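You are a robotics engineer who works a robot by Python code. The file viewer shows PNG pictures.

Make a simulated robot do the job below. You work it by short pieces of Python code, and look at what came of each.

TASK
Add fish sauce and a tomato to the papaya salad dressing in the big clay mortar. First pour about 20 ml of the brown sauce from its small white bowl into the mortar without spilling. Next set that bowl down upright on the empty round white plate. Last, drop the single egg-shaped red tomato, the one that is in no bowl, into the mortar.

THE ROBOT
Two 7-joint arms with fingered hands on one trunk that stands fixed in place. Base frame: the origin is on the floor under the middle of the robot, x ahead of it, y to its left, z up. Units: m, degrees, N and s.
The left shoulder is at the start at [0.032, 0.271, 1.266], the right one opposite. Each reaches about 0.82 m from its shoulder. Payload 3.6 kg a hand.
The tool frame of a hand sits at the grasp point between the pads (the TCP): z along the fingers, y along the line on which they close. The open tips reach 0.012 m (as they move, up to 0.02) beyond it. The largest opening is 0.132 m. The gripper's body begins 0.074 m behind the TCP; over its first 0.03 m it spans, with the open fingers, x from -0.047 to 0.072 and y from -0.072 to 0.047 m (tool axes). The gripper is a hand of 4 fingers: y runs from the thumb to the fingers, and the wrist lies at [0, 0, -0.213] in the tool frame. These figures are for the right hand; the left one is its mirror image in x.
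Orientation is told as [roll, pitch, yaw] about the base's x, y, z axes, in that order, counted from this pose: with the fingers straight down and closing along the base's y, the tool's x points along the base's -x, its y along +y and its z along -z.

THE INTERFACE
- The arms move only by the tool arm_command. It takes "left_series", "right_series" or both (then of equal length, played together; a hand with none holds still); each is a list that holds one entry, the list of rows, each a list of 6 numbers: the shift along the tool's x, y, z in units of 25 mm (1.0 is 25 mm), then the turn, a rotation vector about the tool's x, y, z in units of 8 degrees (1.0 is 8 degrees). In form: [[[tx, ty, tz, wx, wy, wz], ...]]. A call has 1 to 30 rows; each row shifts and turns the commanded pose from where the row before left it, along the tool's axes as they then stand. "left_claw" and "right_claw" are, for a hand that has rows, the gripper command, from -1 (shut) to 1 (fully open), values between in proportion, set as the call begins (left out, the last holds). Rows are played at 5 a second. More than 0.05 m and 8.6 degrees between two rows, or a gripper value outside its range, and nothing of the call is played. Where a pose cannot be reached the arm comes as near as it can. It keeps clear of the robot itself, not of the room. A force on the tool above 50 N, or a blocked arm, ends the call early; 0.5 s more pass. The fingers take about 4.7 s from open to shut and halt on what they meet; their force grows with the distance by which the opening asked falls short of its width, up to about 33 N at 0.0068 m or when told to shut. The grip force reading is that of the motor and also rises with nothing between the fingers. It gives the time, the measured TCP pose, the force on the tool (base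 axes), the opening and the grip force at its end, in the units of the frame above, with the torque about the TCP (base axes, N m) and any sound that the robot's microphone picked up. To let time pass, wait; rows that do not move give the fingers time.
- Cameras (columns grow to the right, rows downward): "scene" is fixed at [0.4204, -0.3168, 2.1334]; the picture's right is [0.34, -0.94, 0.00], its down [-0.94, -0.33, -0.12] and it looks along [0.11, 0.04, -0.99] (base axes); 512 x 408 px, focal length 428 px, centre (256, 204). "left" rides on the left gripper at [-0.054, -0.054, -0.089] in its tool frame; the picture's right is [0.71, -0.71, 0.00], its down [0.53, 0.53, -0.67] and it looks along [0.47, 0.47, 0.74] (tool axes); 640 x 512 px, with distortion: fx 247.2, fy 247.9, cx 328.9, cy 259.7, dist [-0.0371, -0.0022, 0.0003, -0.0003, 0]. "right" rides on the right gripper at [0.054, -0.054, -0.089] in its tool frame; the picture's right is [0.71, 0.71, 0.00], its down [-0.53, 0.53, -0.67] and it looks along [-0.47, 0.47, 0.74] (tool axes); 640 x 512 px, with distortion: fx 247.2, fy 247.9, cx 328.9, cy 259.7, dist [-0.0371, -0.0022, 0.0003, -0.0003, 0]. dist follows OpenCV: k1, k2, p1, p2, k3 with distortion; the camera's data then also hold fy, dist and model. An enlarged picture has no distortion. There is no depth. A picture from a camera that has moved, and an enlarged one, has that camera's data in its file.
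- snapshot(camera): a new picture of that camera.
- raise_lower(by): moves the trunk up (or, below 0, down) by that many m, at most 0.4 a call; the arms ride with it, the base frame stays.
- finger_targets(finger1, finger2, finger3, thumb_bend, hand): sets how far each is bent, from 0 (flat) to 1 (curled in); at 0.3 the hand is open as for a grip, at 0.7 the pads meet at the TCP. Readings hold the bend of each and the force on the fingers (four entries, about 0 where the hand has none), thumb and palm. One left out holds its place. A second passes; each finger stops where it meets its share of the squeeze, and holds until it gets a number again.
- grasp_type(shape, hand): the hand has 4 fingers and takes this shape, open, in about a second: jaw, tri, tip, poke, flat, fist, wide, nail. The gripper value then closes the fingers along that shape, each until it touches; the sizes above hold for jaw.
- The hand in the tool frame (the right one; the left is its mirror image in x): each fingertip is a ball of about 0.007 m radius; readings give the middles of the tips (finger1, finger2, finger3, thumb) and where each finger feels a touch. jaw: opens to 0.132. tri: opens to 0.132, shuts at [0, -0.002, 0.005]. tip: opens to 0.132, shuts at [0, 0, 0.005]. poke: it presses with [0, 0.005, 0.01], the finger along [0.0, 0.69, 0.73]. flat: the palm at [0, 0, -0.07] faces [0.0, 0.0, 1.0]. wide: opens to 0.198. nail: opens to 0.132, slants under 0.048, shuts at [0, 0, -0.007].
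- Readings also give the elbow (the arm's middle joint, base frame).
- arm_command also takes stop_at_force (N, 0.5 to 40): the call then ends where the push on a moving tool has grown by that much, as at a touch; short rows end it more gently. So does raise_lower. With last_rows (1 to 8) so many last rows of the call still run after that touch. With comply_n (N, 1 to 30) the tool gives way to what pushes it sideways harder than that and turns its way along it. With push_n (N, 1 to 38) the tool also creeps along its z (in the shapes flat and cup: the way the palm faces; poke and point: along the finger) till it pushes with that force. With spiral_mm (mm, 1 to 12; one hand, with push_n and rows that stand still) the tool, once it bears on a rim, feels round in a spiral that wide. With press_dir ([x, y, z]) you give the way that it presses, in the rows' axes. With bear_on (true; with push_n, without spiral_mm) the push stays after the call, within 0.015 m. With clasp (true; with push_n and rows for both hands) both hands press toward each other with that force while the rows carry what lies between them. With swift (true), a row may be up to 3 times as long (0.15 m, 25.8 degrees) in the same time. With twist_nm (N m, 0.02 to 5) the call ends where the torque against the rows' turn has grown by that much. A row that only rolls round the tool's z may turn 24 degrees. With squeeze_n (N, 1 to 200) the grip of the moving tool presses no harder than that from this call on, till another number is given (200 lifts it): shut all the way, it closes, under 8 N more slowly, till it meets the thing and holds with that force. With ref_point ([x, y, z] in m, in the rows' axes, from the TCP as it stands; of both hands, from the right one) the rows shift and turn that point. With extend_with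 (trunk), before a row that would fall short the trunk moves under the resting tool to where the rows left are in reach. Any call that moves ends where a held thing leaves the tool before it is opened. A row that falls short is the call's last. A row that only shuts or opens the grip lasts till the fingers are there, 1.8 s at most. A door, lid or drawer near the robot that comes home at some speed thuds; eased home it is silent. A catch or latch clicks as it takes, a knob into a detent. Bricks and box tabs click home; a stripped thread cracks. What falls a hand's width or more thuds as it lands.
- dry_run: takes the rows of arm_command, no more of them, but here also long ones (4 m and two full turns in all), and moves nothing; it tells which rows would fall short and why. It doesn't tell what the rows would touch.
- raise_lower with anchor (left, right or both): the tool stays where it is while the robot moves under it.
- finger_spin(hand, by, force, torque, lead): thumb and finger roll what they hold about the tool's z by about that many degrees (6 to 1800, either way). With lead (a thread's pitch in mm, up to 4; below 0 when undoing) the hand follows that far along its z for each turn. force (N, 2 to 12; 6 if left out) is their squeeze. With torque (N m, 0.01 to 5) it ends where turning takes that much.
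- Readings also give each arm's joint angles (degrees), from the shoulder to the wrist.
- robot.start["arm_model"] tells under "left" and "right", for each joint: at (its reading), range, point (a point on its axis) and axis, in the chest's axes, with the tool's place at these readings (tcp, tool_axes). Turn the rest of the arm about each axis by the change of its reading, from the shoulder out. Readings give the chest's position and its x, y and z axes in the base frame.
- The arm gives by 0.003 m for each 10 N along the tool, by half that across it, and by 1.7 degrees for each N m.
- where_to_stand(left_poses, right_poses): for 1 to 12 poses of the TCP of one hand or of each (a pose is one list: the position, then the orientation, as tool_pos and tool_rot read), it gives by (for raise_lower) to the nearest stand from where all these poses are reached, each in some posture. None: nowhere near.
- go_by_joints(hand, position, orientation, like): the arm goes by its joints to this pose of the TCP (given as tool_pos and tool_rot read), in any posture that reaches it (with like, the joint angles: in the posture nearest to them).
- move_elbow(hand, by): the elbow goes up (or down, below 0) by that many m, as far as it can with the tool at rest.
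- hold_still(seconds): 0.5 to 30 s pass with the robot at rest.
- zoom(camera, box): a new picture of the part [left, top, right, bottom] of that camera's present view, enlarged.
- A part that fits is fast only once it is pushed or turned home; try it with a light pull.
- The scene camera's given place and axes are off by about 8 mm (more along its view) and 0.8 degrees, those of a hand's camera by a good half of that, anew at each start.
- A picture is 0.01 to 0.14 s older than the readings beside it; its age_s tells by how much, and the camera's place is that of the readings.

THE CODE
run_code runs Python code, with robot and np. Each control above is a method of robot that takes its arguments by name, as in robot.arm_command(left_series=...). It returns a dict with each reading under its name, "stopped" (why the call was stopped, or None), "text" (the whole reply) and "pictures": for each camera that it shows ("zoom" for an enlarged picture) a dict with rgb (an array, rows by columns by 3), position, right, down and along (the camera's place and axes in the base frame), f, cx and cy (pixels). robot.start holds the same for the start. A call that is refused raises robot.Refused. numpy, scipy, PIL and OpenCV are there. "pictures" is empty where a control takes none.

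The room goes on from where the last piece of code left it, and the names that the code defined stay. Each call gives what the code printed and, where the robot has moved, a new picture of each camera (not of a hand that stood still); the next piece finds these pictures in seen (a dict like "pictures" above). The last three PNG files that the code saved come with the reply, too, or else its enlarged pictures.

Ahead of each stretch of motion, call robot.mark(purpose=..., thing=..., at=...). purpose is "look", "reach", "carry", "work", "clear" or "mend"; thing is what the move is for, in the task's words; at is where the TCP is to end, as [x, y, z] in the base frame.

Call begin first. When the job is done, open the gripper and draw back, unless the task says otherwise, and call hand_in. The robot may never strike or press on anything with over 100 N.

Request:
begin()

```text
The code runs in /workdir/runs/start0.
clock: 0.0
left_tool_pos: [0.2886, -0.0241, 1.4619]
left_tool_rot: [0.0, -0.1, -0.1]
left_ft_force: [0.4, 0.5, 0.2]
left_moment: [0.01, 0.01, -0.03]
left_finger_gap: 0.1318
left_finger_force: 0.1
left_shape: jaw
left_bend: [0.3, 0.3, 0.3, 0.3]
left_finger forces: [0.0, 0.1, 0.0, 0.0, 0.0, 0.1]
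left_fingertips: [[-0.0732, 0.0002, 0.0046], [0.0004, 0.0731, 0.0052], [0.073, 0.0006, 0.0051], [0.0004, -0.0726, 0.0048]]
left_joint angles: [151.0, 24.8, -86.8, 50.6, -32.2, 115.3, -20.8]
left_elbow: [0.1833, 0.2011, 1.53]
right_tool_pos: [0.218, -0.2804, 1.3997]
right_tool_rot: [0.0, 0.0, 0.0]
right_ft_force: [0.1, 0.5, -0.4]
right_moment: [0.0, 0.0, 0.0]
right_finger_gap: 0.1321
right_finger_force: 0.1
right_shape: jaw
right_bend: [0.3, 0.3, 0.3, 0.3]
right_finger forces: [0.1, 0.0, 0.0, 0.0, 0.0, 0.0]
right_fingertips: [[0.0718, 0.0, 0.0046], [0.0003, 0.0716, 0.0053], [-0.0716, -0.0002, 0.0052], [-0.0002, -0.0731, 0.0054]]
right_joint angles: [13.4, 146.7, 32.8, 100.9, -20.3, 107.6, 129.3]
right_elbow: [0.0029, -0.4396, 1.501]
trunk travel left (down, up): [-0.506, 0.17]
chest position: [0.003, -0.0003, 1.2282]
chest axes: [[1.0, -0.0002, -0.0097], [0.0002, 1.0, 0.0], [0.0097, 0.0, 1.0]]
at 0 s; pictures: scene, right, left
```

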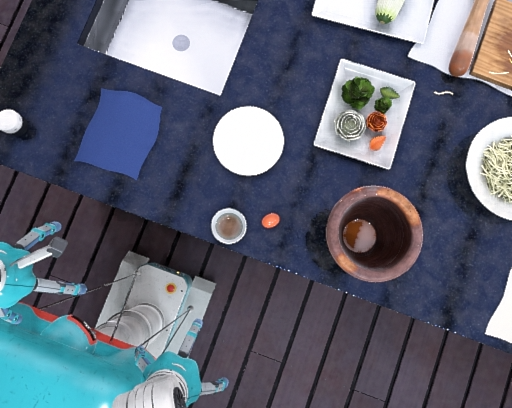

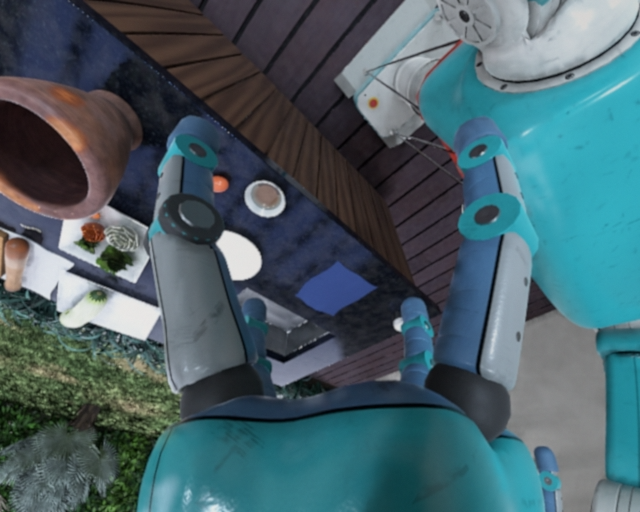

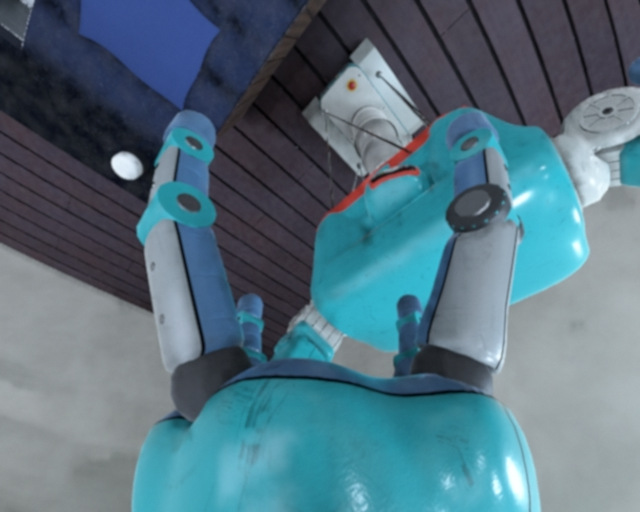

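```python
from PIL import Image
import pickle
s=robot.start
print(s.keys())
for k,v in s['pictures'].items():
    print(k,{a:(b if a!='rgb' else b.shape) for a,b in v.items()})
print(s['arm_model'])
z1=robot.zoom(camera='scene',box=[200,186,300,266])
z2=robot.zoom(camera='scene',box=[300,174,450,294])
z3=robot.zoom(camera='right',box=[195,150,315,246])
for z in (z1,z2,z3):
    print({a:(b if a!='rgb' else b.shape) for a,b in z['pictures']['zoom'].items()})
```

```text
dict_keys(['stopped', 'text', 'clock', 'left_tool_pos', 'left_tool_rot', 'left_ft_force', 'left_moment', 'left_finger_gap', 'left_finger_force', 'left_shape', 'left_bend', 'left_finger forces', 'left_fingertips', 'left_joint angles', 'left_elbow', 'right_tool_pos', 'right_tool_rot', 'right_ft_force', 'right_moment', 'right_finger_gap', 'right_finger_force', 'right_shape', 'right_bend', 'right_finger forces', 'right_fingertips', 'right_joint angles', 'right_elbow', 'trunk travel left (down, up)', 'chest position', 'chest axes', 'pictures', 'arm_model'])
scene {'position': array([ 0.4204, -0.3168,  2.1334]), 'right': array([ 0.3357, -0.942 ,  0.    ]), 'down': array([-0.9356, -0.3334, -0.1161]), 'along': array([ 0.1094,  0.039 , -0.9932]), 'f': 428.1, 'cx': 256.0, 'cy': 204.0, 'age_s': 0.105, 'rgb': (408, 512, 3)}
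right {'position': array([ 0.1642, -0.3352,  1.4868]), 'right': array([-7.066e-01,  7.076e-01, -1.000e-04]), 'down': array([0.5267, 0.5259, 0.6679]), 'along': array([ 0.4726,  0.4719, -0.7442]), 'f': 247.2, 'cx': 328.9, 'cy': 259.7, 'fy': 247.9, 'dist': array([-0.0371, -0.0022,  0.0003, -0.0003,  0.    ]), 'model': 'radial', 'age_s': 0.113, 'rgb': (512, 640, 3)}
left {'position': array([ 0.3416, -0.0808,  1.5496]), 'right': array([-7.079e-01, -7.063e-01, -1.000e-04]), 'down': array([-0.5259,  0.527 ,  0.6676]), 'along': array([-0.4714,  0.4726, -0.7445]), 'f': 247.2, 'cx': 328.9, 'cy': 259.7, 'fy': 247.9, 'dist': array([-0.0371, -0.0022,  0.0003, -0.0003,  0.    ]), 'model': 'radial', 'age_s': 0.115, 'rgb': (512, 640, 3)}
{'left': {'at': [151.02, 24.85, -86.8, 50.62, -32.23, 115.26, -20.84], 'range': [[-66.0, 170.0], [-23.0, 147.0], [-147.0, 147.0], [2.0, 144.0], [-164.0, 164.0], [-115.0, 115.0], [-172.0, 172.0]], 'point': [[0.0194, 0.2146, 0.0015], [0.0291, 0.2715, 0.0375], [0.074, 0.2595, 0.1187], [0.1793, 0.2025, 0.3037], [0.219, 0.14, 0.3659], [0.2809, -0.0256, 0.4502], [0.2816, -0.0256, 0.3952]], 'axis': [[0.0001, -0.9554, -0.2955], [-0.875, -0.1431, 0.4624], [-0.4797, 0.1289, -0.8679], [0.8773, 0.0881, -0.4718], [-0.3165, 0.8453, -0.4305], [0.9346, 0.3556, 0.0111], [-0.0119, 0.0, 0.9999]], 'slides': [False, False, False, False, False, False, False], 'tcp': [0.2835, -0.0256, 0.2373], 'tool_axes': [[-0.9999, 0.0002, -0.0119], [0.0002, 1.0, 0.0], [0.0119, 0.0, -0.9999]]}, 'right': {'at': [13.38, 146.71, 32.84, 100.91, -20.32, 107.59, 129.27], 'range': [[-66.0, 170.0], [-23.0, 147.0], [-147.0, 147.0], [2.0, 144.0], [-164.0, 164.0], [-115.0, 115.0], [-172.0, 172.0]], 'point': [[0.0194, -0.2145, 0.0015], [0.0241, -0.2824, 0.002], [0.0102, -0.3342, 0.0787], [-0.001, -0.4404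, 0.2715], [0.0665, -0.3979, 0.326], [0.2105, -0.2798, 0.3866], [0.211, -0.2798, 0.3316]], 'axis': [[-0.0001, -0.9553, 0.2956], [-0.9727, -0.0684, -0.2216], [-0.1477, -0.5539, 0.8194], [-0.6778, 0.66, 0.324], [0.7352, 0.6031, 0.3093], [-0.6325, 0.7745, -0.0067], [0.01, -0.0005, -0.9999]], 'slides': [False, False, False, False, False, False, False], 'tcp': [0.2126, -0.2799, 0.1737], 'tool_axes': [[-0.9999, 0.0005, -0.01], [0.0005, 1.0, -0.0004], [0.01, -0.0005, -0.9999]]}}
{'position': array([ 0.4204, -0.3168,  2.1334]), 'right': array([ 0.3357, -0.942 ,  0.    ]), 'down': array([-0.9356, -0.3334, -0.1161]), 'along': array([ 0.1094,  0.039 , -0.9932]), 'f': 2183.3, 'cx': 286.6, 'cy': 91.8, 'age_s': 0.105, 'rgb': (408, 512, 3)}
{'position': array([ 0.4204, -0.3168,  2.1334]), 'right': array([ 0.3357, -0.942 ,  0.    ]), 'down': array([-0.9356, -0.3334, -0.1161]), 'along': array([ 0.1094,  0.039 , -0.9932]), 'f': 1455.5, 'cx': -148.6, 'cy': 102.0, 'age_s': 0.105, 'rgb': (408, 512, 3)}
{'position': array([ 0.1642, -0.3352,  1.4868]), 'right': array([-7.066e-01,  7.076e-01, -1.000e-04]), 'down': array([0.5267, 0.5259, 0.6679]), 'along': array([ 0.4726,  0.4719, -0.7442]), 'f': 1290.7, 'cx': 712.6, 'cy': 582.9, 'age_s': 0.113, 'rgb': (512, 640, 3)}
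at 0 s; pictures: 002_zoom.png, 003_zoom.png, 004_zoom.png
```

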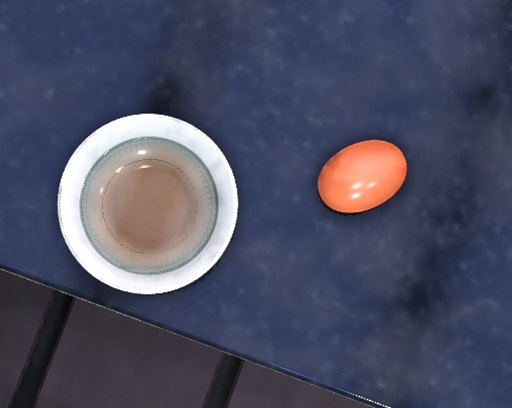

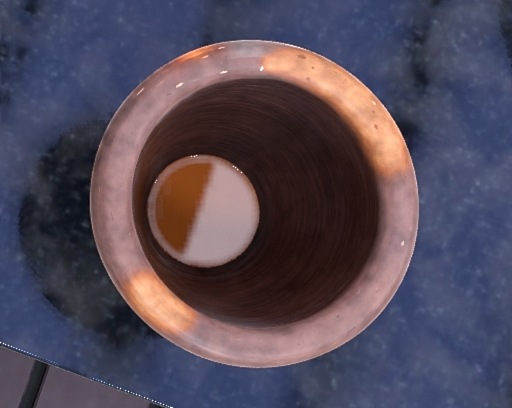

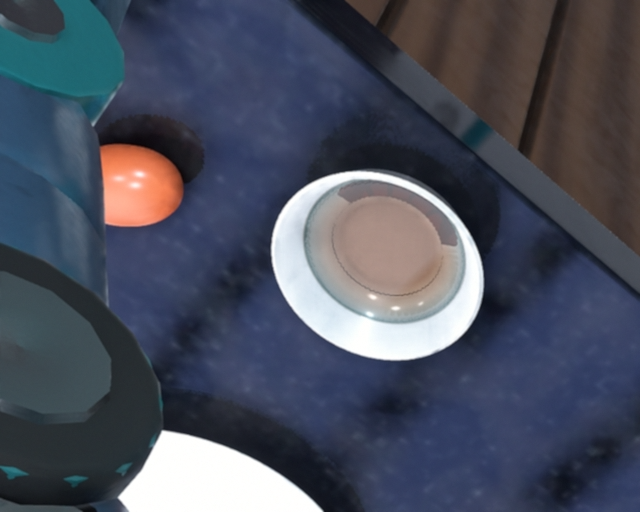

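```python
import cv2
from scipy.spatial.transform import Rotation as Rot
from scipy.optimize import least_squares
def ray(c,u,v):
    if 'dist' in c and c.get('dist') is not None:
        K=np.array([[c['f'],0,c['cx']],[0,c.get('fy',c['f']),c['cy']],[0,0,1]])
        p=cv2.undistortPointsIter(np.array([[[u,v]]],float),K,np.array(c['dist'],float),None,None,(3,100,1e-9))[0,0]
        x,y=p
    else:
        x=(u-c['cx'])/c['f'];y=(v-c['cy'])/c.get('fy',c['f'])
    d=np.array(c['along'])+x*np.array(c['right'])+y*np.array(c['down'])
    return np.array(c['position']),d/np.linalg.norm(d)
def onz(c,u,v,z):
    o,d=ray(c,u,v);return o+d*(z-o[2])/d[2]
def proj(c,P):
    P=np.atleast_2d(np.array(P,float))-np.array(c['position'])
    X=np.stack([P@c['right'],P@c['down'],P@c['along']],1)
    x=X[:,0]/X[:,2];y=X[:,1]/X[:,2]
    if c.get('dist') is not None:
        k1,k2,p1,p2,k3=c['dist'];r2=x*x+y*y;k=1+k1*r2+k2*r2*r2+k3*r2**3
        x,y=x*k+2*p1*x*y+p2*(r2+2*x*x),y*k+p1*(r2+2*y*y)+2*p2*x*y
    return np.stack([c['cx']+c['f']*x,c['cy']+c.get('fy',c['f'])*y],1)
def tri(*rs):
    A=np.zeros((3,3));b=np.zeros(3)
    for o,d in rs:
        M=np.eye(3)-np.outer(d,d);A+=M;b+=M@o
    p=np.linalg.solve(A,b)
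    return p,[np.linalg.norm(np.cross(p-o,d)) for o,d in rs]
Z1=z1['pictures']['zoom'];Z2=z2['pictures']['zoom'];Z3=z3['pictures']['zoom']
print('bowl rim',tri(ray(Z1,148,203),ray(Z3,378,264)))
print('tomato',tri(ray(Z1,362,176),ray(Z3,132,185)))
z4=robot.zoom(camera='right',box=[0,60,210,228]);Z4=z4['pictures']['zoom']
z5=robot.zoom(camera='right',box=[180,170,330,290]);Z5=z5['pictures']['zoom']
z6=robot.zoom(camera='scene',box=[180,90,380,250]);Z6=z6['pictures']['zoom']
```

```text
bowl rim (array([ 0.46993148, -0.2314177 ,  0.95553282]), [np.float64(0.011199830311854784), np.float64(0.011199830311854807)])
tomato (array([ 0.52138375, -0.33222543,  0.94651649]), [np.float64(0.007824003902307763), np.float64(0.007824003902307858)])
at 0 s; pictures: 005_zoom.png, 006_zoom.png, 007_zoom.png
```

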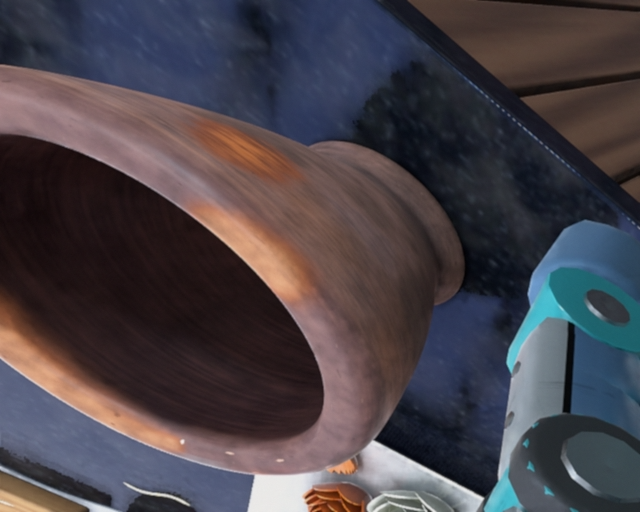

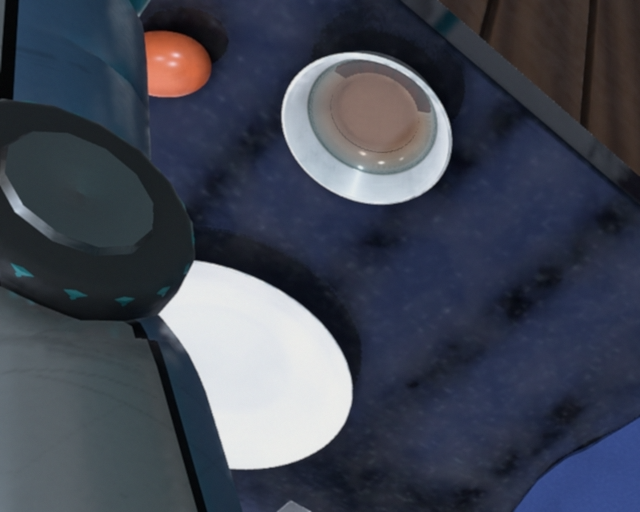

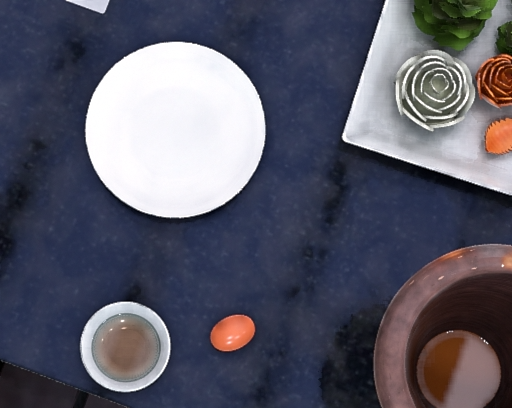

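```python
za=robot.zoom(camera='scene',box=[120,308,245,408]);ZA=za['pictures']['zoom']
zb=robot.zoom(camera='scene',box=[0,215,140,327]);ZB=zb['pictures']['zoom']
zc=robot.zoom(camera='right',box=[200,270,460,478]);ZC=zc['pictures']['zoom']
print(za['text'])
print({k:v for k,v in za.items() if k not in('pictures','text')})
print({k:v for k,v in s.items() if k not in('pictures','text','arm_model')})
```

```text
4.08 times; it has an f, cx and cy of its own
{'stopped': None, '4.08 times; it has an f, cx and cy of its own': ''}
{'stopped': None, 'clock': 0.0, 'left_tool_pos': [0.2886, -0.0241, 1.4619], 'left_tool_rot': [0.0, -0.1, -0.1], 'left_ft_force': [0.4, 0.5, 0.2], 'left_moment': [0.01, 0.01, -0.03], 'left_finger_gap': 0.1318, 'left_finger_force': 0.1, 'left_shape': 'jaw', 'left_bend': [0.3, 0.3, 0.3, 0.3], 'left_finger forces': [0.0, 0.1, 0.0, 0.0, 0.0, 0.1], 'left_fingertips': [[-0.0732, 0.0002, 0.0046], [0.0004, 0.0731, 0.0052], [0.073, 0.0006, 0.0051], [0.0004, -0.0726, 0.0048]], 'left_joint angles': [151.0, 24.8, -86.8, 50.6, -32.2, 115.3, -20.8], 'left_elbow': [0.1833, 0.2011, 1.53], 'right_tool_pos': [0.218, -0.2804, 1.3997], 'right_tool_rot': [0.0, 0.0, 0.0], 'right_ft_force': [0.1, 0.5, -0.4], 'right_moment': [0.0, 0.0, 0.0], 'right_finger_gap': 0.1321, 'right_finger_force': 0.1, 'right_shape': 'jaw', 'right_bend': [0.3, 0.3, 0.3, 0.3], 'right_finger forces': [0.1, 0.0, 0.0, 0.0, 0.0, 0.0], 'right_fingertips': [[0.0718, 0.0, 0.0046], [0.0003, 0.0716, 0.0053], [-0.0716, -0.0002, 0.0052], [-0.0002, -0.0731, 0.0054]], 'right_joint angles': [13.4, 146.7, 32.8, 100.9, -20.3, 107.6, 129.3], 'right_elbow': [0.0029, -0.4396, 1.501], 'trunk travel left (down, up)': [-0.506, 0.17], 'chest position': [0.003, -0.0003, 1.2282], 'chest axes': [[1.0, -0.0002, -0.0097], [0.0002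, 1.0, 0.0], [0.0097, 0.0, 1.0]]}
at 0 s; pictures: 008_zoom.png, 009_zoom.png, 010_zoom.png
```

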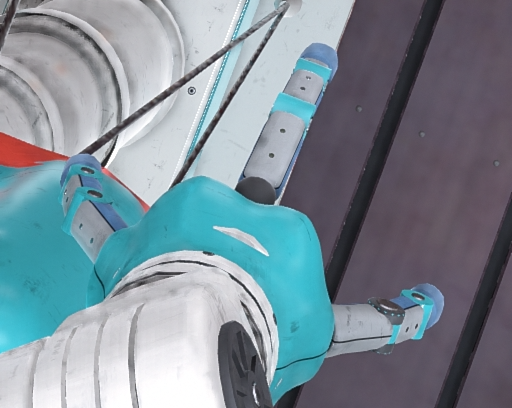

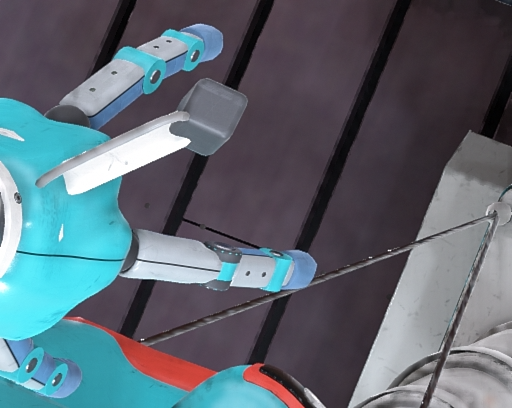

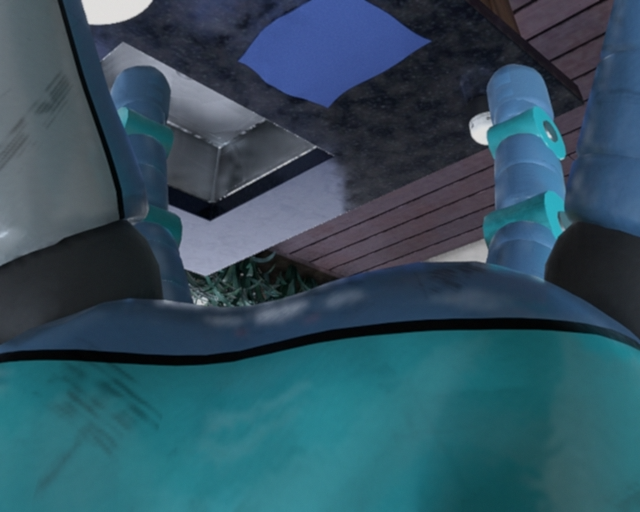

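```python
R0=np.array([[-1,0,0],[0,1,0],[0,0,-1]],float)
def Rtool(rpy): return Rot.from_euler('xyz',rpy,degrees=True).as_matrix()@R0
def rpy_of(R): return Rot.from_matrix(R@R0.T).as_euler('xyz',degrees=True)
SC=s['pictures']['scene'];RC=s['pictures']['right'];LC=s['pictures']['left']
pR=np.array(s['right_tool_pos']);RR=Rtool(s['right_tool_rot'])
pL=np.array(s['left_tool_pos']);RL=Rtool(s['left_tool_rot'])
print('cam in tool',RR.T@(RC['position']-pR), RL.T@(LC['position']-pL))
tipsR=pR+np.array(s['right_fingertips'])@RR.T
tipsL=pL+np.array(s['left_fingertips'])@RL.T
print('R tips in right cam',proj(RC,tipsR)); print('in ZC',proj(ZC,tipsR))
print('R tips ZA',proj(ZA,tipsR)); print('L tips ZB',proj(ZB,tipsL))
for nm,uv in dict(j3=(196,150),j2=(196,214)).items():
    o,d=ray(RC,*uv);o=RR.T@(o-pR);d=RR.T@d
    print(nm,o+d*(0.009-o[0])/d[0])
for nm,uv in dict(j3=(478,151),j2=(486,214)).items():
    o,d=ray(RC,*uv);o=RR.T@(o-pR);d=RR.T@d
    print(nm,o+d*(-0.009-o[1])/d[1])
zd=robot.zoom(camera='scene',box=[60,70,210,190]);ZD=zd['pictures']['zoom']
ze=robot.zoom(camera='right',box=[235,235,385,355]);ZE=ze['pictures']['zoom']
zf=robot.zoom(camera='left',box=[0,0,250,200]);ZF=zf['pictures']['zoom']
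```

```text
cam in tool [ 0.0538 -0.0548 -0.0871] [-0.05325186 -0.05660741 -0.08760719]
R tips in right cam [[474.06203087 141.25964603]
 [411.45495337 312.51868422]
 [248.97256022 312.82873091]
 [184.93485442 138.39094711]]
in ZC [[ 666.29489505 -308.65544956]
 [ 511.93418176  100.3125502 ]
 [ 127.85749283  100.96245278]
 [ -29.61154544 -315.38694709]]
R tips ZA [[242.77246966 393.9068849 ]
 [141.74190965 159.76938511]
 [366.91747697  50.74549787]
 [474.02464743 281.75084484]]
L tips ZB [[251.37286307  42.18530086]
 [ 29.93381903 145.96164547]
 [118.47435599 366.40250548]
 [342.92636278 261.89670907]]
j3 [ 0.009      -0.06583375 -0.01180184]
j2 [ 0.009      -0.0554731  -0.03580031]
j3 [ 0.06743211 -0.009      -0.01601586]
j2 [ 0.0584085  -0.009      -0.03916981]
at 0 s; pictures: 011_zoom.png, 012_zoom.png, 013_zoom.png
```

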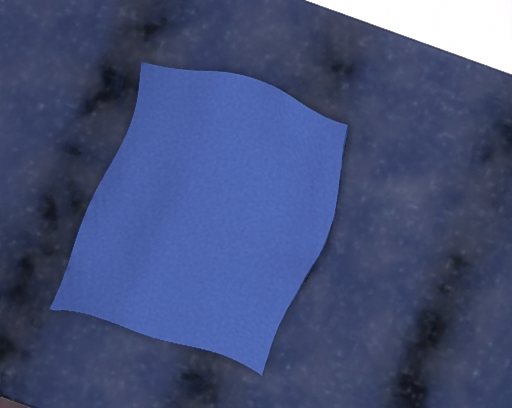

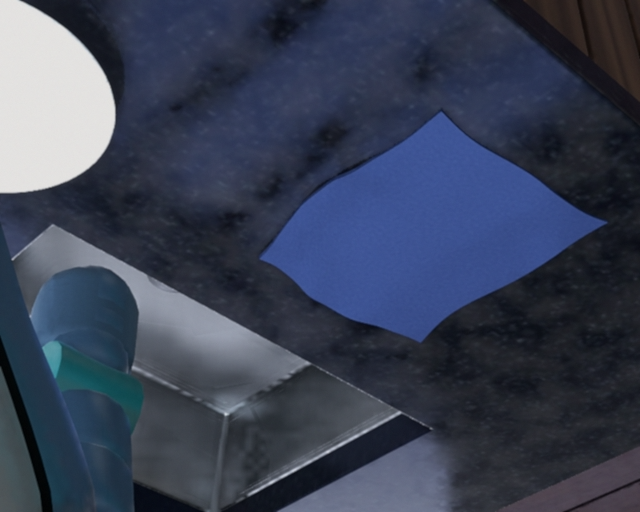

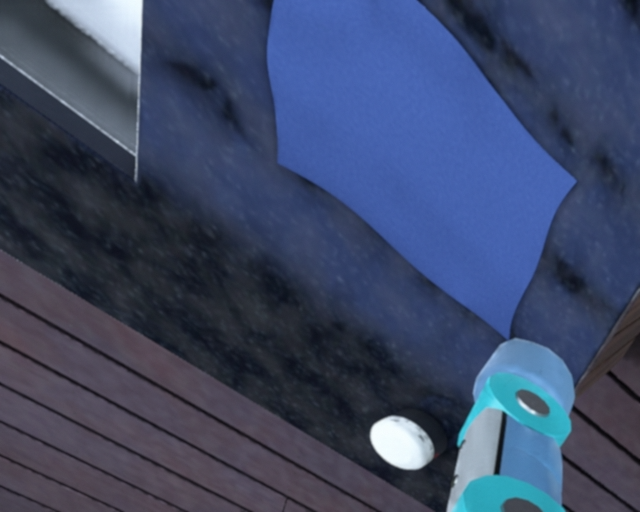

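```python
zg=robot.zoom(camera='right',box=[150,95,250,175]);ZG=zg['pictures']['zoom']
zh=robot.zoom(camera='right',box=[430,95,530,175]);ZH=zh['pictures']['zoom']
zi=robot.zoom(camera='right',box=[320,20,470,160]);ZI=zi['pictures']['zoom']
zj=robot.zoom(camera='scene',box=[90,240,240,360]);ZJ=zj['pictures']['zoom']
zk=robot.zoom(camera='left',box=[290,25,440,145]);ZK=zk['pictures']['zoom']
zl=robot.zoom(camera='right',box=[10,190,190,334]);ZL=zl['pictures']['zoom']
zm=robot.zoom(camera='scene',box=[290,0,510,176]);ZM=zm['pictures']['zoom']
def hcat(*ims):
    h=max(i.shape[0] for i in ims)
    return np.hstack([np.pad(i,((0,h-i.shape[0]),(0,0),(0,0))) for i in ims])
Image.fromarray(hcat(ZG['rgb'],ZH['rgb'])).save('a.png')
Image.fromarray(hcat(ZI['rgb'],ZJ['rgb'],ZK['rgb'])).save('b.png')
Image.fromarray(hcat(ZL['rgb'],ZM['rgb'])).save('c.png')
print(proj(ZG,tipsR),proj(ZH,tipsR))
```

```text
[[1994.074807    299.07887569]
 [1603.89555824 1332.83172328]
 [ 633.06074694 1334.47448907]
 [ 235.02455141  282.06359638]] [[  271.7964496    303.44583278]
 [ -112.43154274  1321.43123942]
 [-1068.45857808  1323.04894872]
 [-1460.42367816   286.69008109]]
at 0 s; pictures: a.png, b.png, c.png
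```

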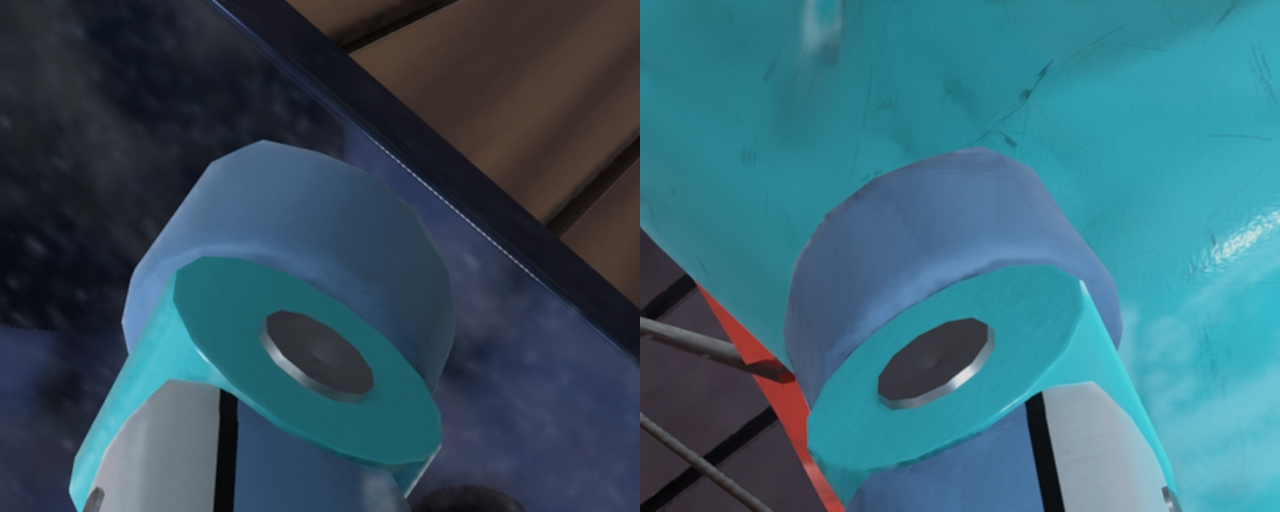

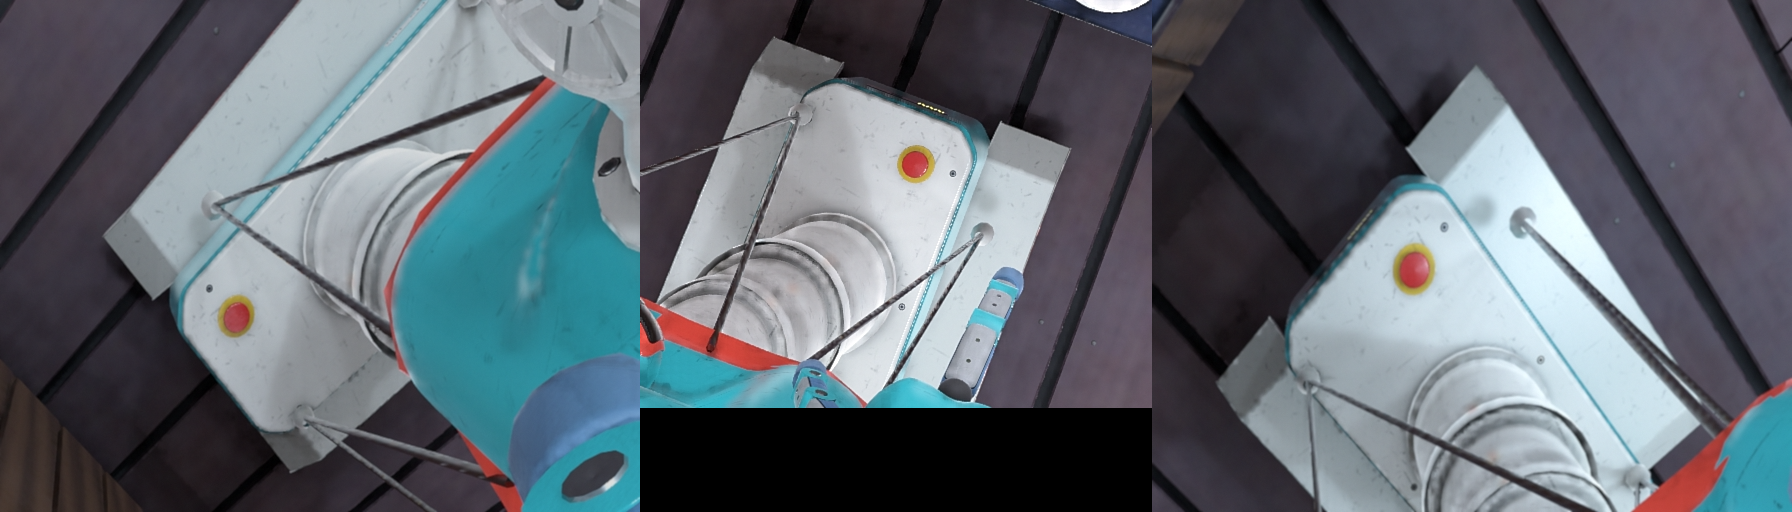

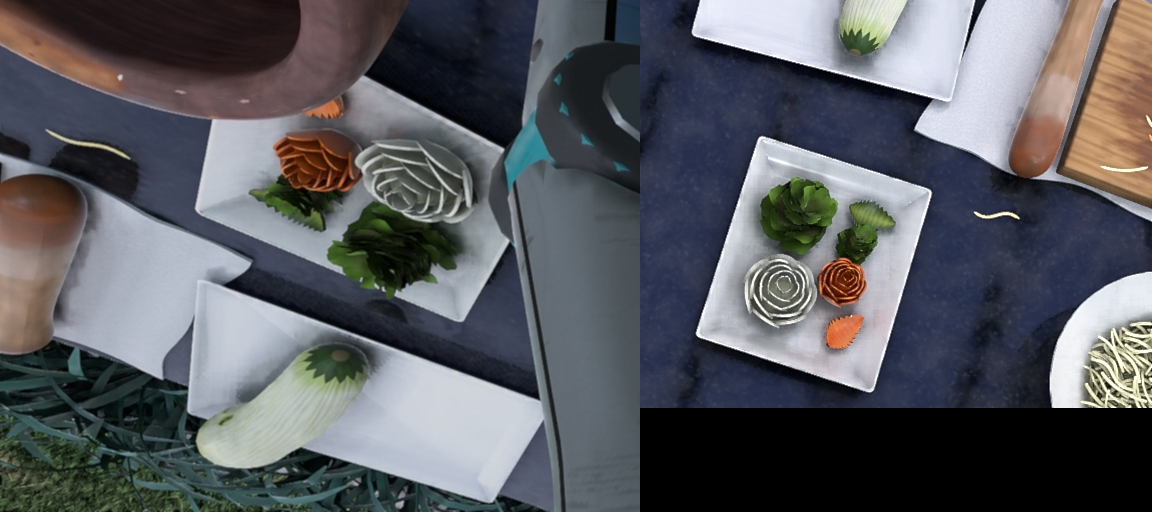

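```python
def corr(c,p):
    M=np.stack([c['right'],c['down'],c['along']],1).astype(float)
    U,_,Vt=np.linalg.svd(M);M=U@Vt
    M2=M@Rot.from_rotvec(p[3:]).as_matrix()
    d=dict(c);d['position']=np.array(c['position'])+M@p[:3];d['right'],d['down'],d['along']=M2.T
    return d
F={ # name: [(camkey, cam, u, v, sigma_px)]
'cA':[('s',ZD,263,375),('r',ZE,441,110),('l',ZF,576,181)],
'cB':[('s',ZD,347,125),('r',ZE,260,259)],
'cC':[('s',ZD,142,63),('r',ZE,422,342),('l',ZF,279,163)],
'cD':[('s',ZD,50,309),('r',ZE,607,223),('l',ZF,509,339)],
'estop':[('s',ZJ,275,164),('r',ZI,235,317),('l',ZK,261,270)],
'screw':[('s',ZJ,313,173.5),('r',ZI,209,288),('l',ZK,292,227)],
'b1':[('s',ZJ,431,149),('r',ZI,103,236),('l',ZK,325,66)],
'b2':[('s',ZJ,361,122),('r',ZI,153,300),('l',ZK,254,148)],
'b3':[('s',ZJ,135,37),('r',ZI,291,473),('l',ZK,64,383)],
't1':[('s',ZM,292,190),('r',ZL,195,212)],
't2':[('s',ZM,120,136),('r',ZL,461,322)],
'wc':[('s',ZM,274,130),('r',ZL,251,262)],
't3':[('s',ZM,312,101),('r',ZL,198,280)],
's1':[('s',ZM,334,213),('r',ZL,130,158)],
's2':[('s',ZM,380,217),('r',ZL,46,130)],
'bowl':[('s',Z1,148,203.5),('r',Z3,378,265)],
'sink':[('s',Z6,104,13),('r',ZE,52,224)],
}
KN=[('s',ZA,82,172,tipsR[1],4),('s',ZA,319,60,tipsR[2],4),('s',ZA,425,301,tipsR[3],4),
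('s',ZB,205,42,tipsL[0],4),('s',ZB,297,269,tipsL[3],4),('s',ZB,63,377,tipsL[2],4),
('r',ZG,305,275,tipsR[3],25),('r',ZH,305,285,tipsR[0],25),('r',ZC,141,92,tipsR[2],6),('r',ZC,517,92,tipsR[1],6)]
def bundle(F,KN,flat=('cA','cB','cC','cD','sink','s1','s2','wc'),show=True):
    names=list(F)
    P0=[tri(*[ray(o[1],o[2],o[3]) for o in F[n]])[0] for n in names]
    idx={'s':0,'r':1,'l':2}
    sig=np.array([[.008,.008,.014]+[np.radians(.8)]*3,[.004]*3+[np.radians(.45)]*3,[.004]*3+[np.radians(.45)]*3])
    def res(x):
        C=x[:18].reshape(3,6);P=x[18:].reshape(-1,3);r=[(C/sig).ravel()]
        for n,p in zip(names,P):
            for k,c,u,v in F[n]:
                dist=np.linalg.norm(p-c['position'])
                sg=np.hypot(1.5,c['f']*0.0006/dist)
                r.append((proj(corr(c,C[idx[k]]),p)[0]-[u,v])/sg)
        for k,c,u,v,p,sg in KN: r.append((proj(corr(c,C[idx[k]]),p)[0]-[u,v])/sg)
        zs=np.array([P[names.index(n)][2] for n in flat]);r.append((zs-zs.mean())/0.002)
        return np.concatenate(r)
    o=least_squares(res,np.r_[np.zeros(18),np.ravel(P0)],loss='soft_l1',x_scale=0.01)
    C=o.x[:18].reshape(3,6);P=dict(zip(names,o.x[18:].reshape(-1,3)))
    if show:
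        print('cost',o.cost,'n',len(o.fun),'max',np.abs(o.fun).max())
        print(np.round(C[:,:3]*1000,1),np.round(np.degrees(C[:,3:]),2))
        for n in names: print(n,np.round(P[n],4))
    return dict(zip('srl',C)),P
CAL,PT=bundle(F,KN)
```

```text
cost 10.930260098255808 n 130 max 1.6008185652340359
[[ 4.1 -0.9  5.7]
 [-2.   1.8 -2.4]
 [-2.5  1.6 -2.3]] [[ 0.3   0.96 -0.78]
 [ 0.03 -0.07 -0.  ]
 [ 0.2  -0.03 -0.4 ]]
cA [0.5161 0.0551 0.909 ]
cB [0.7446 0.0696 0.9095]
cC [0.7333 0.2562 0.9083]
cD [0.5059 0.2438 0.9092]
estop [ 0.1729 -0.0471  0.1928]
screw [ 0.1777 -0.0975  0.1902]
b1 [ 0.2458 -0.2227  0.0258]
b2 [ 0.2482 -0.1162  0.0306]
b3 [0.2477 0.2305 0.036 ]
t1 [ 1.0682 -0.6031  0.9352]
t2 [ 1.0596 -0.3761  0.9334]
wc [ 1.1521 -0.563   0.9094]
t3 [ 1.1981 -0.5921  0.924 ]
s1 [ 1.0725 -0.669   0.9089]
s2 [ 1.0882 -0.7268  0.9083]
bowl [ 0.4832 -0.2413  0.9413]
sink [ 0.8375 -0.0793  0.9076]
at 0 s; pictures: none, as the robot has not moved
```

```python
from scipy.ndimage import map_coordinates, gaussian_filter
def circ(c,r,n=360,R=np.eye(3)):
    t=np.linspace(0,2*np.pi,n,endpoint=False)
    return np.array(c)+np.stack([r*np.cos(t),r*np.sin(t),0*t],1)@R.T
def onz_many(c,uv,z): return np.array([onz(c,u,v,z) for u,v in uv])
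def fitcirc(obs,x0,fixz=None):
    rs=[[ray(c,u,v) for u,v in uv] for c,uv in obs]
    O=np.array([r[0] for q in rs for r in q]);D=np.array([r[1] for q in rs for r in q])
    def f(x):
        z=x[2] if fixz is None else fixz
        P=O+D*((z-O[:,2])/D[:,2])[:,None]
        return np.linalg.norm(P[:,:2]-x[:2],axis=1)-x[3]
    o=least_squares(f,x0,loss='soft_l1',f_scale=0.0005)
    x=o.x.copy()
    if fixz is not None:x[2]=fixz
    return x,np.std(o.fun)
def blob(img,mask,seed):
    n,l=cv2.connectedComponents(mask.astype(np.uint8));m=(l==l[seed[1],seed[0]]).astype(np.uint8)
    cs,_=cv2.findContours(m,cv2.RETR_EXTERNAL,cv2.CHAIN_APPROX_NONE)
    return max(cs,key=len)[:,0,:].astype(float)
cS=lambda c:corr(c,CAL['s']);cR=lambda c:corr(c,CAL['r'])
b1=blob(Z1['rgb'],Z1['rgb'].min(2)>150,(148,122));b3=blob(Z3['rgb'],Z3['rgb'].min(2)>140,(380,345))
print('bowl',fitcirc([(cS(Z1),b1[::5]),(cR(Z3),b3[::5])],[.48,-.24,.94,.05]))
p6=blob(Z6['rgb'],Z6['rgb'].min(2)>150,(175,130));p5=blob(Z5['rgb'],Z5['rgb'].min(2)>170,(280,380));p5=p5[p5[:,0]>235]
print('plate',fitcirc([(cS(Z6),p6[::5]),(cR(Z5),p5[::5])],[.7,-.2,.92,.1]))
mi2=[(133,205),(150,140),(200,90),(250,79),(310,93),(360,140),(378,205),(360,265),(310,313),(255,326),(200,312),(152,268)]
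mi4=[(20,135),(80,150),(140,180),(200,222),(260,278),(305,337),(323,395),(308,428),(260,440),(200,428),(130,392),(60,340),(5,292)]
print('mortar inner',fitcirc([(cS(Z2),mi2),(cR(Z4),mi4)],[.55,-.57,1.12,.08]))
mo2=[(90,205),(112,120),(170,62),(250,40),(335,62),(397,122),(419,205),(397,285),(335,346),(255,367),(172,345),(112,285)]
mo4=[(5,363),(100,425),(180,458),(260,473)]
print('mortar outer',fitcirc([(cS(Z2),mo2),(cR(Z4),mo4)],[.55,-.57,1.12,.11]))
ml=[(148,210),(204,155),(260,211),(204,267)]
for z in (.94,.95,.96,.97,.98): print('mortar liquid',fitcirc([(cS(Z2),ml)],[.55,-.57,1.12,.04],fixz=z))
tm=(Z1['rgb'][...,0].astype(int)-Z1['rgb'][...,2]>30)
tc=blob(Z1['rgb'],tm,(375,160));T=onz_many(cS(Z1),tc,0.908+0.018)
print('tomato',cv2.fitEllipse((T[:,:2]*1000).astype(np.float32)))
print('edge',onz(cS(Z1),0,267,.908),onz(cS(Z1),390,407,.908),onz(cS(SC),500,345,.908))
zn=robot.zoom(camera='right',box=[235,174,295,222]);ZN=zn['pictures']['zoom']
zo=robot.zoom(camera='scene',box=[204,206,254,246]);ZO=zo['pictures']['zoom']
Image.fromarray(hcat(ZN['rgb'],ZO['rgb'])).resize((1728,768),Image.LANCZOS).save('a.png')
```

```text
bowl (array([ 0.48300447, -0.24075225,  0.94566787,  0.04843869]), np.float64(0.00020524489786576702))
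plate (array([ 0.73391767, -0.20553973,  0.92759493,  0.10058324]), np.float64(0.0007227447075960336))
mortar inner (array([ 0.57879054, -0.58190345,  1.11866058,  0.08501054]), np.float64(0.003212857204691677))
mortar outer (array([ 0.57625579, -0.58024715,  1.12760555,  0.11342113]), np.float64(0.0017645144965255817))
mortar liquid (array([ 0.58341289, -0.59175062,  0.94      ,  0.04590714]), np.float64(0.0001290284309304037))
mortar liquid (array([ 0.58206451, -0.58946379,  0.95      ,  0.04552067]), np.float64(0.00012794219375972536))
mortar liquid (array([ 0.58071615, -0.58717697,  0.96      ,  0.04513419]), np.float64(0.00012685595887049827))
mortar liquid (array([ 0.57936776, -0.58489012,  0.97      ,  0.04474772]), np.float64(0.0001257697194209744))
mortar liquid (array([ 0.57801939, -0.58260328,  0.98      ,  0.04436125]), np.float64(0.00012468348325103226))
tomato ((539.1138916015625, -344.9862060546875), (37.14488983154297, 52.05207061767578), 47.193214416503906)
edge [ 0.42305991 -0.17390657  0.908     ] [ 0.42577552 -0.40390738  0.908     ] [ 0.43648015 -1.06427884  0.908     ]
at 0 s; pictures: a.png
```

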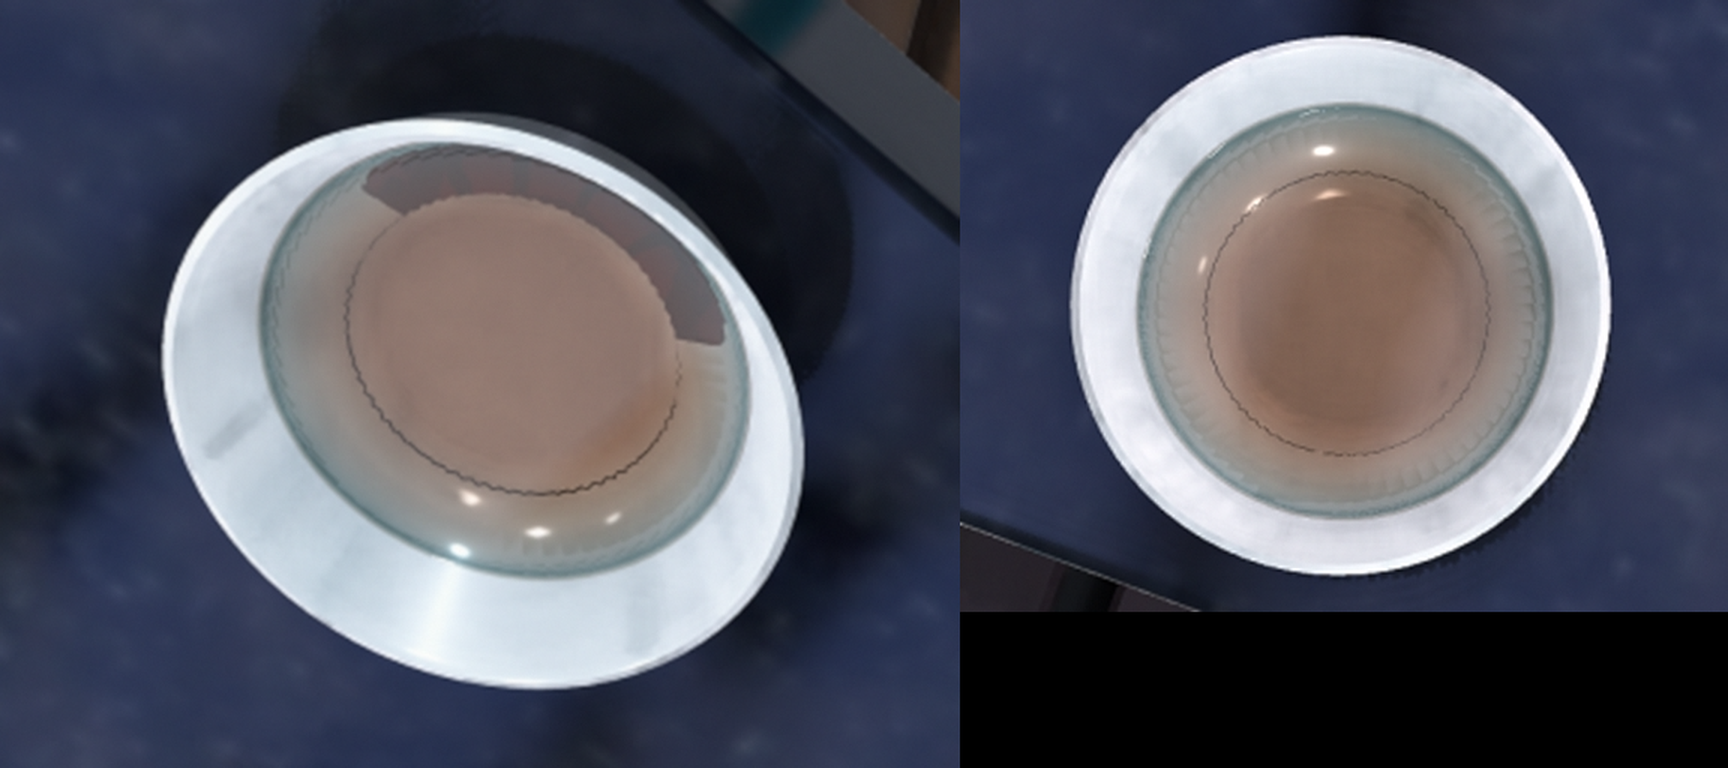

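```python
def wts(poses,hand='right'):
    try:
        r=robot.where_to_stand(**{hand+'_poses':[list(map(float,p)) for p in poses]});return r['text']
    except robot.Refused as e: return 'REF '+str(e)
for nm,p in dict(bowl=[.483,-.241,.945],plate=[.734,-.206,.955],mort=[.578,-.581,1.18],mort2=[.56,-.54,1.18],tom=[.539,-.345,.93]).items():
    for pit in (0,-20,-35,-50):
        print(nm,pit,wts([p+[0,pit,0]]))
```

```text
bowl 0 by: 0.0
bowl -20 by: 0.0
bowl -35 by: 0.0
bowl -50 by: 0.0
plate 0 by: None
plate -20 by: None
plate -35 by: None
plate -50 by: -0.2
mort 0 by: None
mort -20 by: 0.1
mort -35 by: 0.1
mort -50 by: 0.1
mort2 0 by: None
mort2 -20 by: 0.1
mort2 -35 by: 0.1
mort2 -50 by: 0.0
tom 0 by: -0.1
tom -20 by: 0.0
tom -35 by: 0.0
tom -50 by: 0.0
at 0 s; pictures: scene
```

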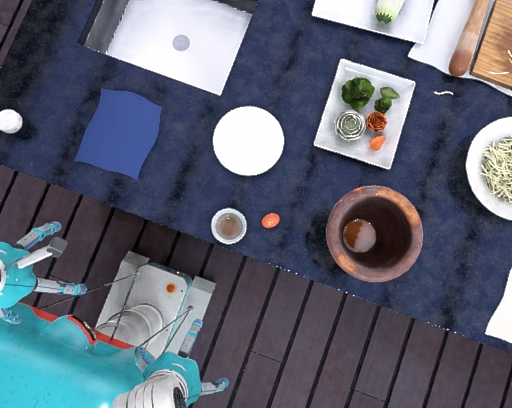

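```python
for x in (.58,.62,.66,.68,.70,.72,.734):
    out=[]
    for pit in (0,-10,-20,-25,-30,-35,-40,-45,-50,-60,-75,-90):
        out.append((pit,wts([[x,-.21,.955,0,pit,0]])[4:]))
    print(x,out)
```

```text
0.58 [(0, '-0.1'), (-10, '-0.1'), (-20, '-0.1'), (-25, '0.0'), (-30, '0.0'), (-35, '0.0'), (-40, '0.0'), (-45, '0.0'), (-50, '0.0'), (-60, '0.0'), (-75, '0.0'), (-90, '0.0')]
0.62 [(0, 'None'), (-10, '-0.1'), (-20, '-0.1'), (-25, '-0.1'), (-30, '-0.1'), (-35, '-0.1'), (-40, '0.0'), (-45, '0.0'), (-50, '0.0'), (-60, '0.0'), (-75, '0.0'), (-90, '0.0')]
0.66 [(0, 'None'), (-10, 'None'), (-20, '-0.1'), (-25, '-0.1'), (-30, '-0.1'), (-35, '-0.1'), (-40, '-0.1'), (-45, '-0.1'), (-50, '-0.1'), (-60, '0.0'), (-75, '0.0'), (-90, '-0.1')]
0.68 [(0, 'None'), (-10, 'None'), (-20, 'None'), (-25, '-0.1'), (-30, '-0.1'), (-35, '-0.1'), (-40, '-0.1'), (-45, '-0.2'), (-50, '-0.2'), (-60, '-0.1'), (-75, '-0.1'), (-90, '-0.1')]
0.7 [(0, 'None'), (-10, 'None'), (-20, 'None'), (-25, 'None'), (-30, '-0.1'), (-35, '-0.1'), (-40, '-0.1'), (-45, '-0.2'), (-50, '-0.2'), (-60, '-0.2'), (-75, '-0.1'), (-90, '-0.2')]
0.72 [(0, 'None'), (-10, 'None'), (-20, 'None'), (-25, 'None'), (-30, 'None'), (-35, '-0.1'), (-40, '-0.1'), (-45, '-0.2'), (-50, '-0.2'), (-60, '-0.2'), (-75, '-0.2'), (-90, '-0.2')]
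0.734 [(0, 'None'), (-10, 'None'), (-20, 'None'), (-25, 'None'), (-30, 'None'), (-35, 'None'), (-40, '-0.1'), (-45, '-0.2'), (-50, '-0.2'), (-60, '-0.2'), (-75, '-0.3'), (-90, '-0.3')]
at 0 s; pictures: scene
```

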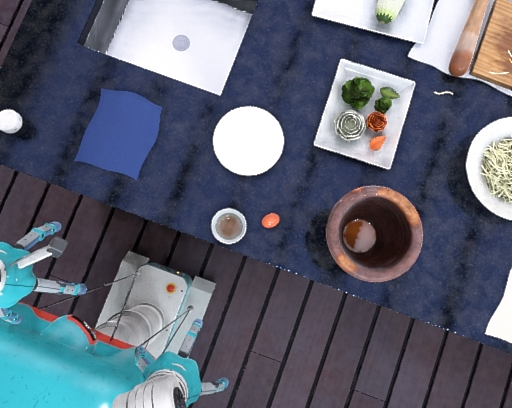

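```python
AM=s['arm_model']['right']
def fk(q,st=None,dz=0):
    st=st or s
    R=np.eye(3);t=np.zeros(3);pts=[]
    for i in range(7):
        a=np.array(AM['axis'][i]);a/=np.linalg.norm(a);p=np.array(AM['point'][i])
        pts.append(R@p+t)
        Ri=Rot.from_rotvec(a*np.radians(q[i]-AM['at'][i])).as_matrix()
        t=t+R@(p-Ri@p);R=R@Ri
    C=np.array(st['chest axes']).T;c=np.array(st['chest position'])+[0,0,dz]
    T=np.array(AM['tool_axes']).T
    return c+C@(R@np.array(AM['tcp'])+t),C@R@T,np.array([c+C@p for p in pts])
print(fk(s['right_joint angles'])[0])
def Rz(a):return Rot.from_euler('z',a,degrees=True).as_matrix()
def Ry(a):return Rot.from_euler('y',a,degrees=True).as_matrix()
def Rx(a):return Rot.from_euler('x',a,degrees=True).as_matrix()
def Rg(az,lean,spin): return Rz(az)@Ry(-lean)@Rz(spin)@R0
def rows_from(p0,R_0,poses):
    rows=[]
    for p,R in poses:
        rows.append(list(map(float,np.r_[R_0.T@(np.array(p)-p0)/0.025,np.degrees(Rot.from_matrix(R_0.T@R).as_rotvec())/8])))
        p0=np.array(p);R_0=R
    return rows
lo,hi=np.array(AM['range']).T
def ik(p,R,q0,dz=0,st=None):
    def f(q):
        a,b,_=fk(q,st,dz)
        return np.r_[(a-p)*1000,np.degrees(Rot.from_matrix(R.T@b).as_rotvec())*3,(q-q0)*0.003]
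    o=least_squares(f,np.clip(q0,lo+1.1,hi-1.1),bounds=(lo+1,hi-1))
    return o.x,np.linalg.norm(o.fun[:6])
q0=np.array(s['right_joint angles'])
for spin in (135,45,-135,-45):
    R=Rg(5,30,spin)
    print('spin',spin,'cam',np.round(R@[.054,-.054,-.089],3))
    q=q0
    for k in np.linspace(0,1,8)[1:]:
        Rk=RR@Rot.from_rotvec(k*Rot.from_matrix(RR.T@R).as_rotvec()).as_matrix()
        q,e=ik(pR+k*(np.array([.438,-.245,.945])-pR),Rk,q)
    print(np.round(q),round(e,1))
    poses=[([.438,-.245,.945],R),([.438,-.245,1.2],R),([.525,-.553,1.19],Rg(-28,30,spin)),([.525,-.553,1.19],Rg(-28,-8,spin)),([.525,-.553,1.2],Rg(-28,30,spin)),([.6,-.25,1.2],R),([.689,-.21,.95],R)]
    print(robot.dry_run(right_series=[rows_from(pR,RR,poses)])['text'])
```

```text
[ 0.21719503 -0.28033916  1.39987089]
spin 135 cam [0.022 0.002 0.115]
[ -65.  146.   42.  126. -135.   28.   54.] 56.0
right hand would fall short: row 1, 2, 4, 5, 6, 7 (row 1: joint 1, 2 at its end (1 is at the shoulder); short by 0.104 m and 29.0 degrees; another posture of the arm reaches the last pose; with extend_with the robot looks for a place from which the rows are in reach)
right fingertips at the last pose, as now bent (base frame): [[0.739, -0.257, 0.971], [0.651, -0.264, 0.92], [0.642, -0.163, 0.92], [0.731, -0.154, 0.971]]
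spin 45 cam [-0.038 -0.08   0.077]
[ -65.  146.   42.  126. -135.   28.  144.] 56.1
right hand would fall short: row 1, 2, 4, 5, 6, 7 (row 1: joint 1, 2 at its end (1 is at the shoulder); short by 0.085 m and 9.0 degrees; another posture of the arm reaches the last pose; with extend_with the robot looks for a place from which the rows are in reach)
right fingertips at the last pose, as now bent (base frame): [[0.651, -0.264, 0.92], [0.642, -0.163, 0.92], [0.73, -0.155, 0.971], [0.74, -0.257, 0.971]]
spin -135 cam [-0.051  0.072  0.077]
[-65. 146.  42. 126.  45. -28. 144.] 56.0
right hand would fall short: row 1, 2, 3, 4, 5, 6, 7 (row 1: joint 2, 7 at its end (1 is at the shoulder); short by 0.306 m and 80.0 degrees; another posture of the arm reaches the last pose; with extend_with the robot looks for a place from which the rows are in reach)
right fingertips at the last pose, as now bent (base frame): [[0.73, -0.155, 0.971], [0.739, -0.257, 0.971], [0.651, -0.264, 0.92], [0.642, -0.162, 0.92]]
spin -45 cam [-0.11  -0.01   0.039]
[-65. 146.  40. 115. -76.  15. 171.] 77.1
right hand would fall short: row 1, 2, 3, 4, 5, 6, 7 (row 1: joint 2, 7 at its end (1 is at the shoulder); short by 0.208 m and 20.0 degrees; another posture of the arm reaches the last pose; with extend_with the robot looks for a place from which the rows are in reach)
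right fingertips at the last pose, as now bent (base frame): [[0.642, -0.163, 0.92], [0.73, -0.155, 0.971], [0.739, -0.257, 0.971], [0.65, -0.265, 0.92]]
at 0 s; pictures: scene
```

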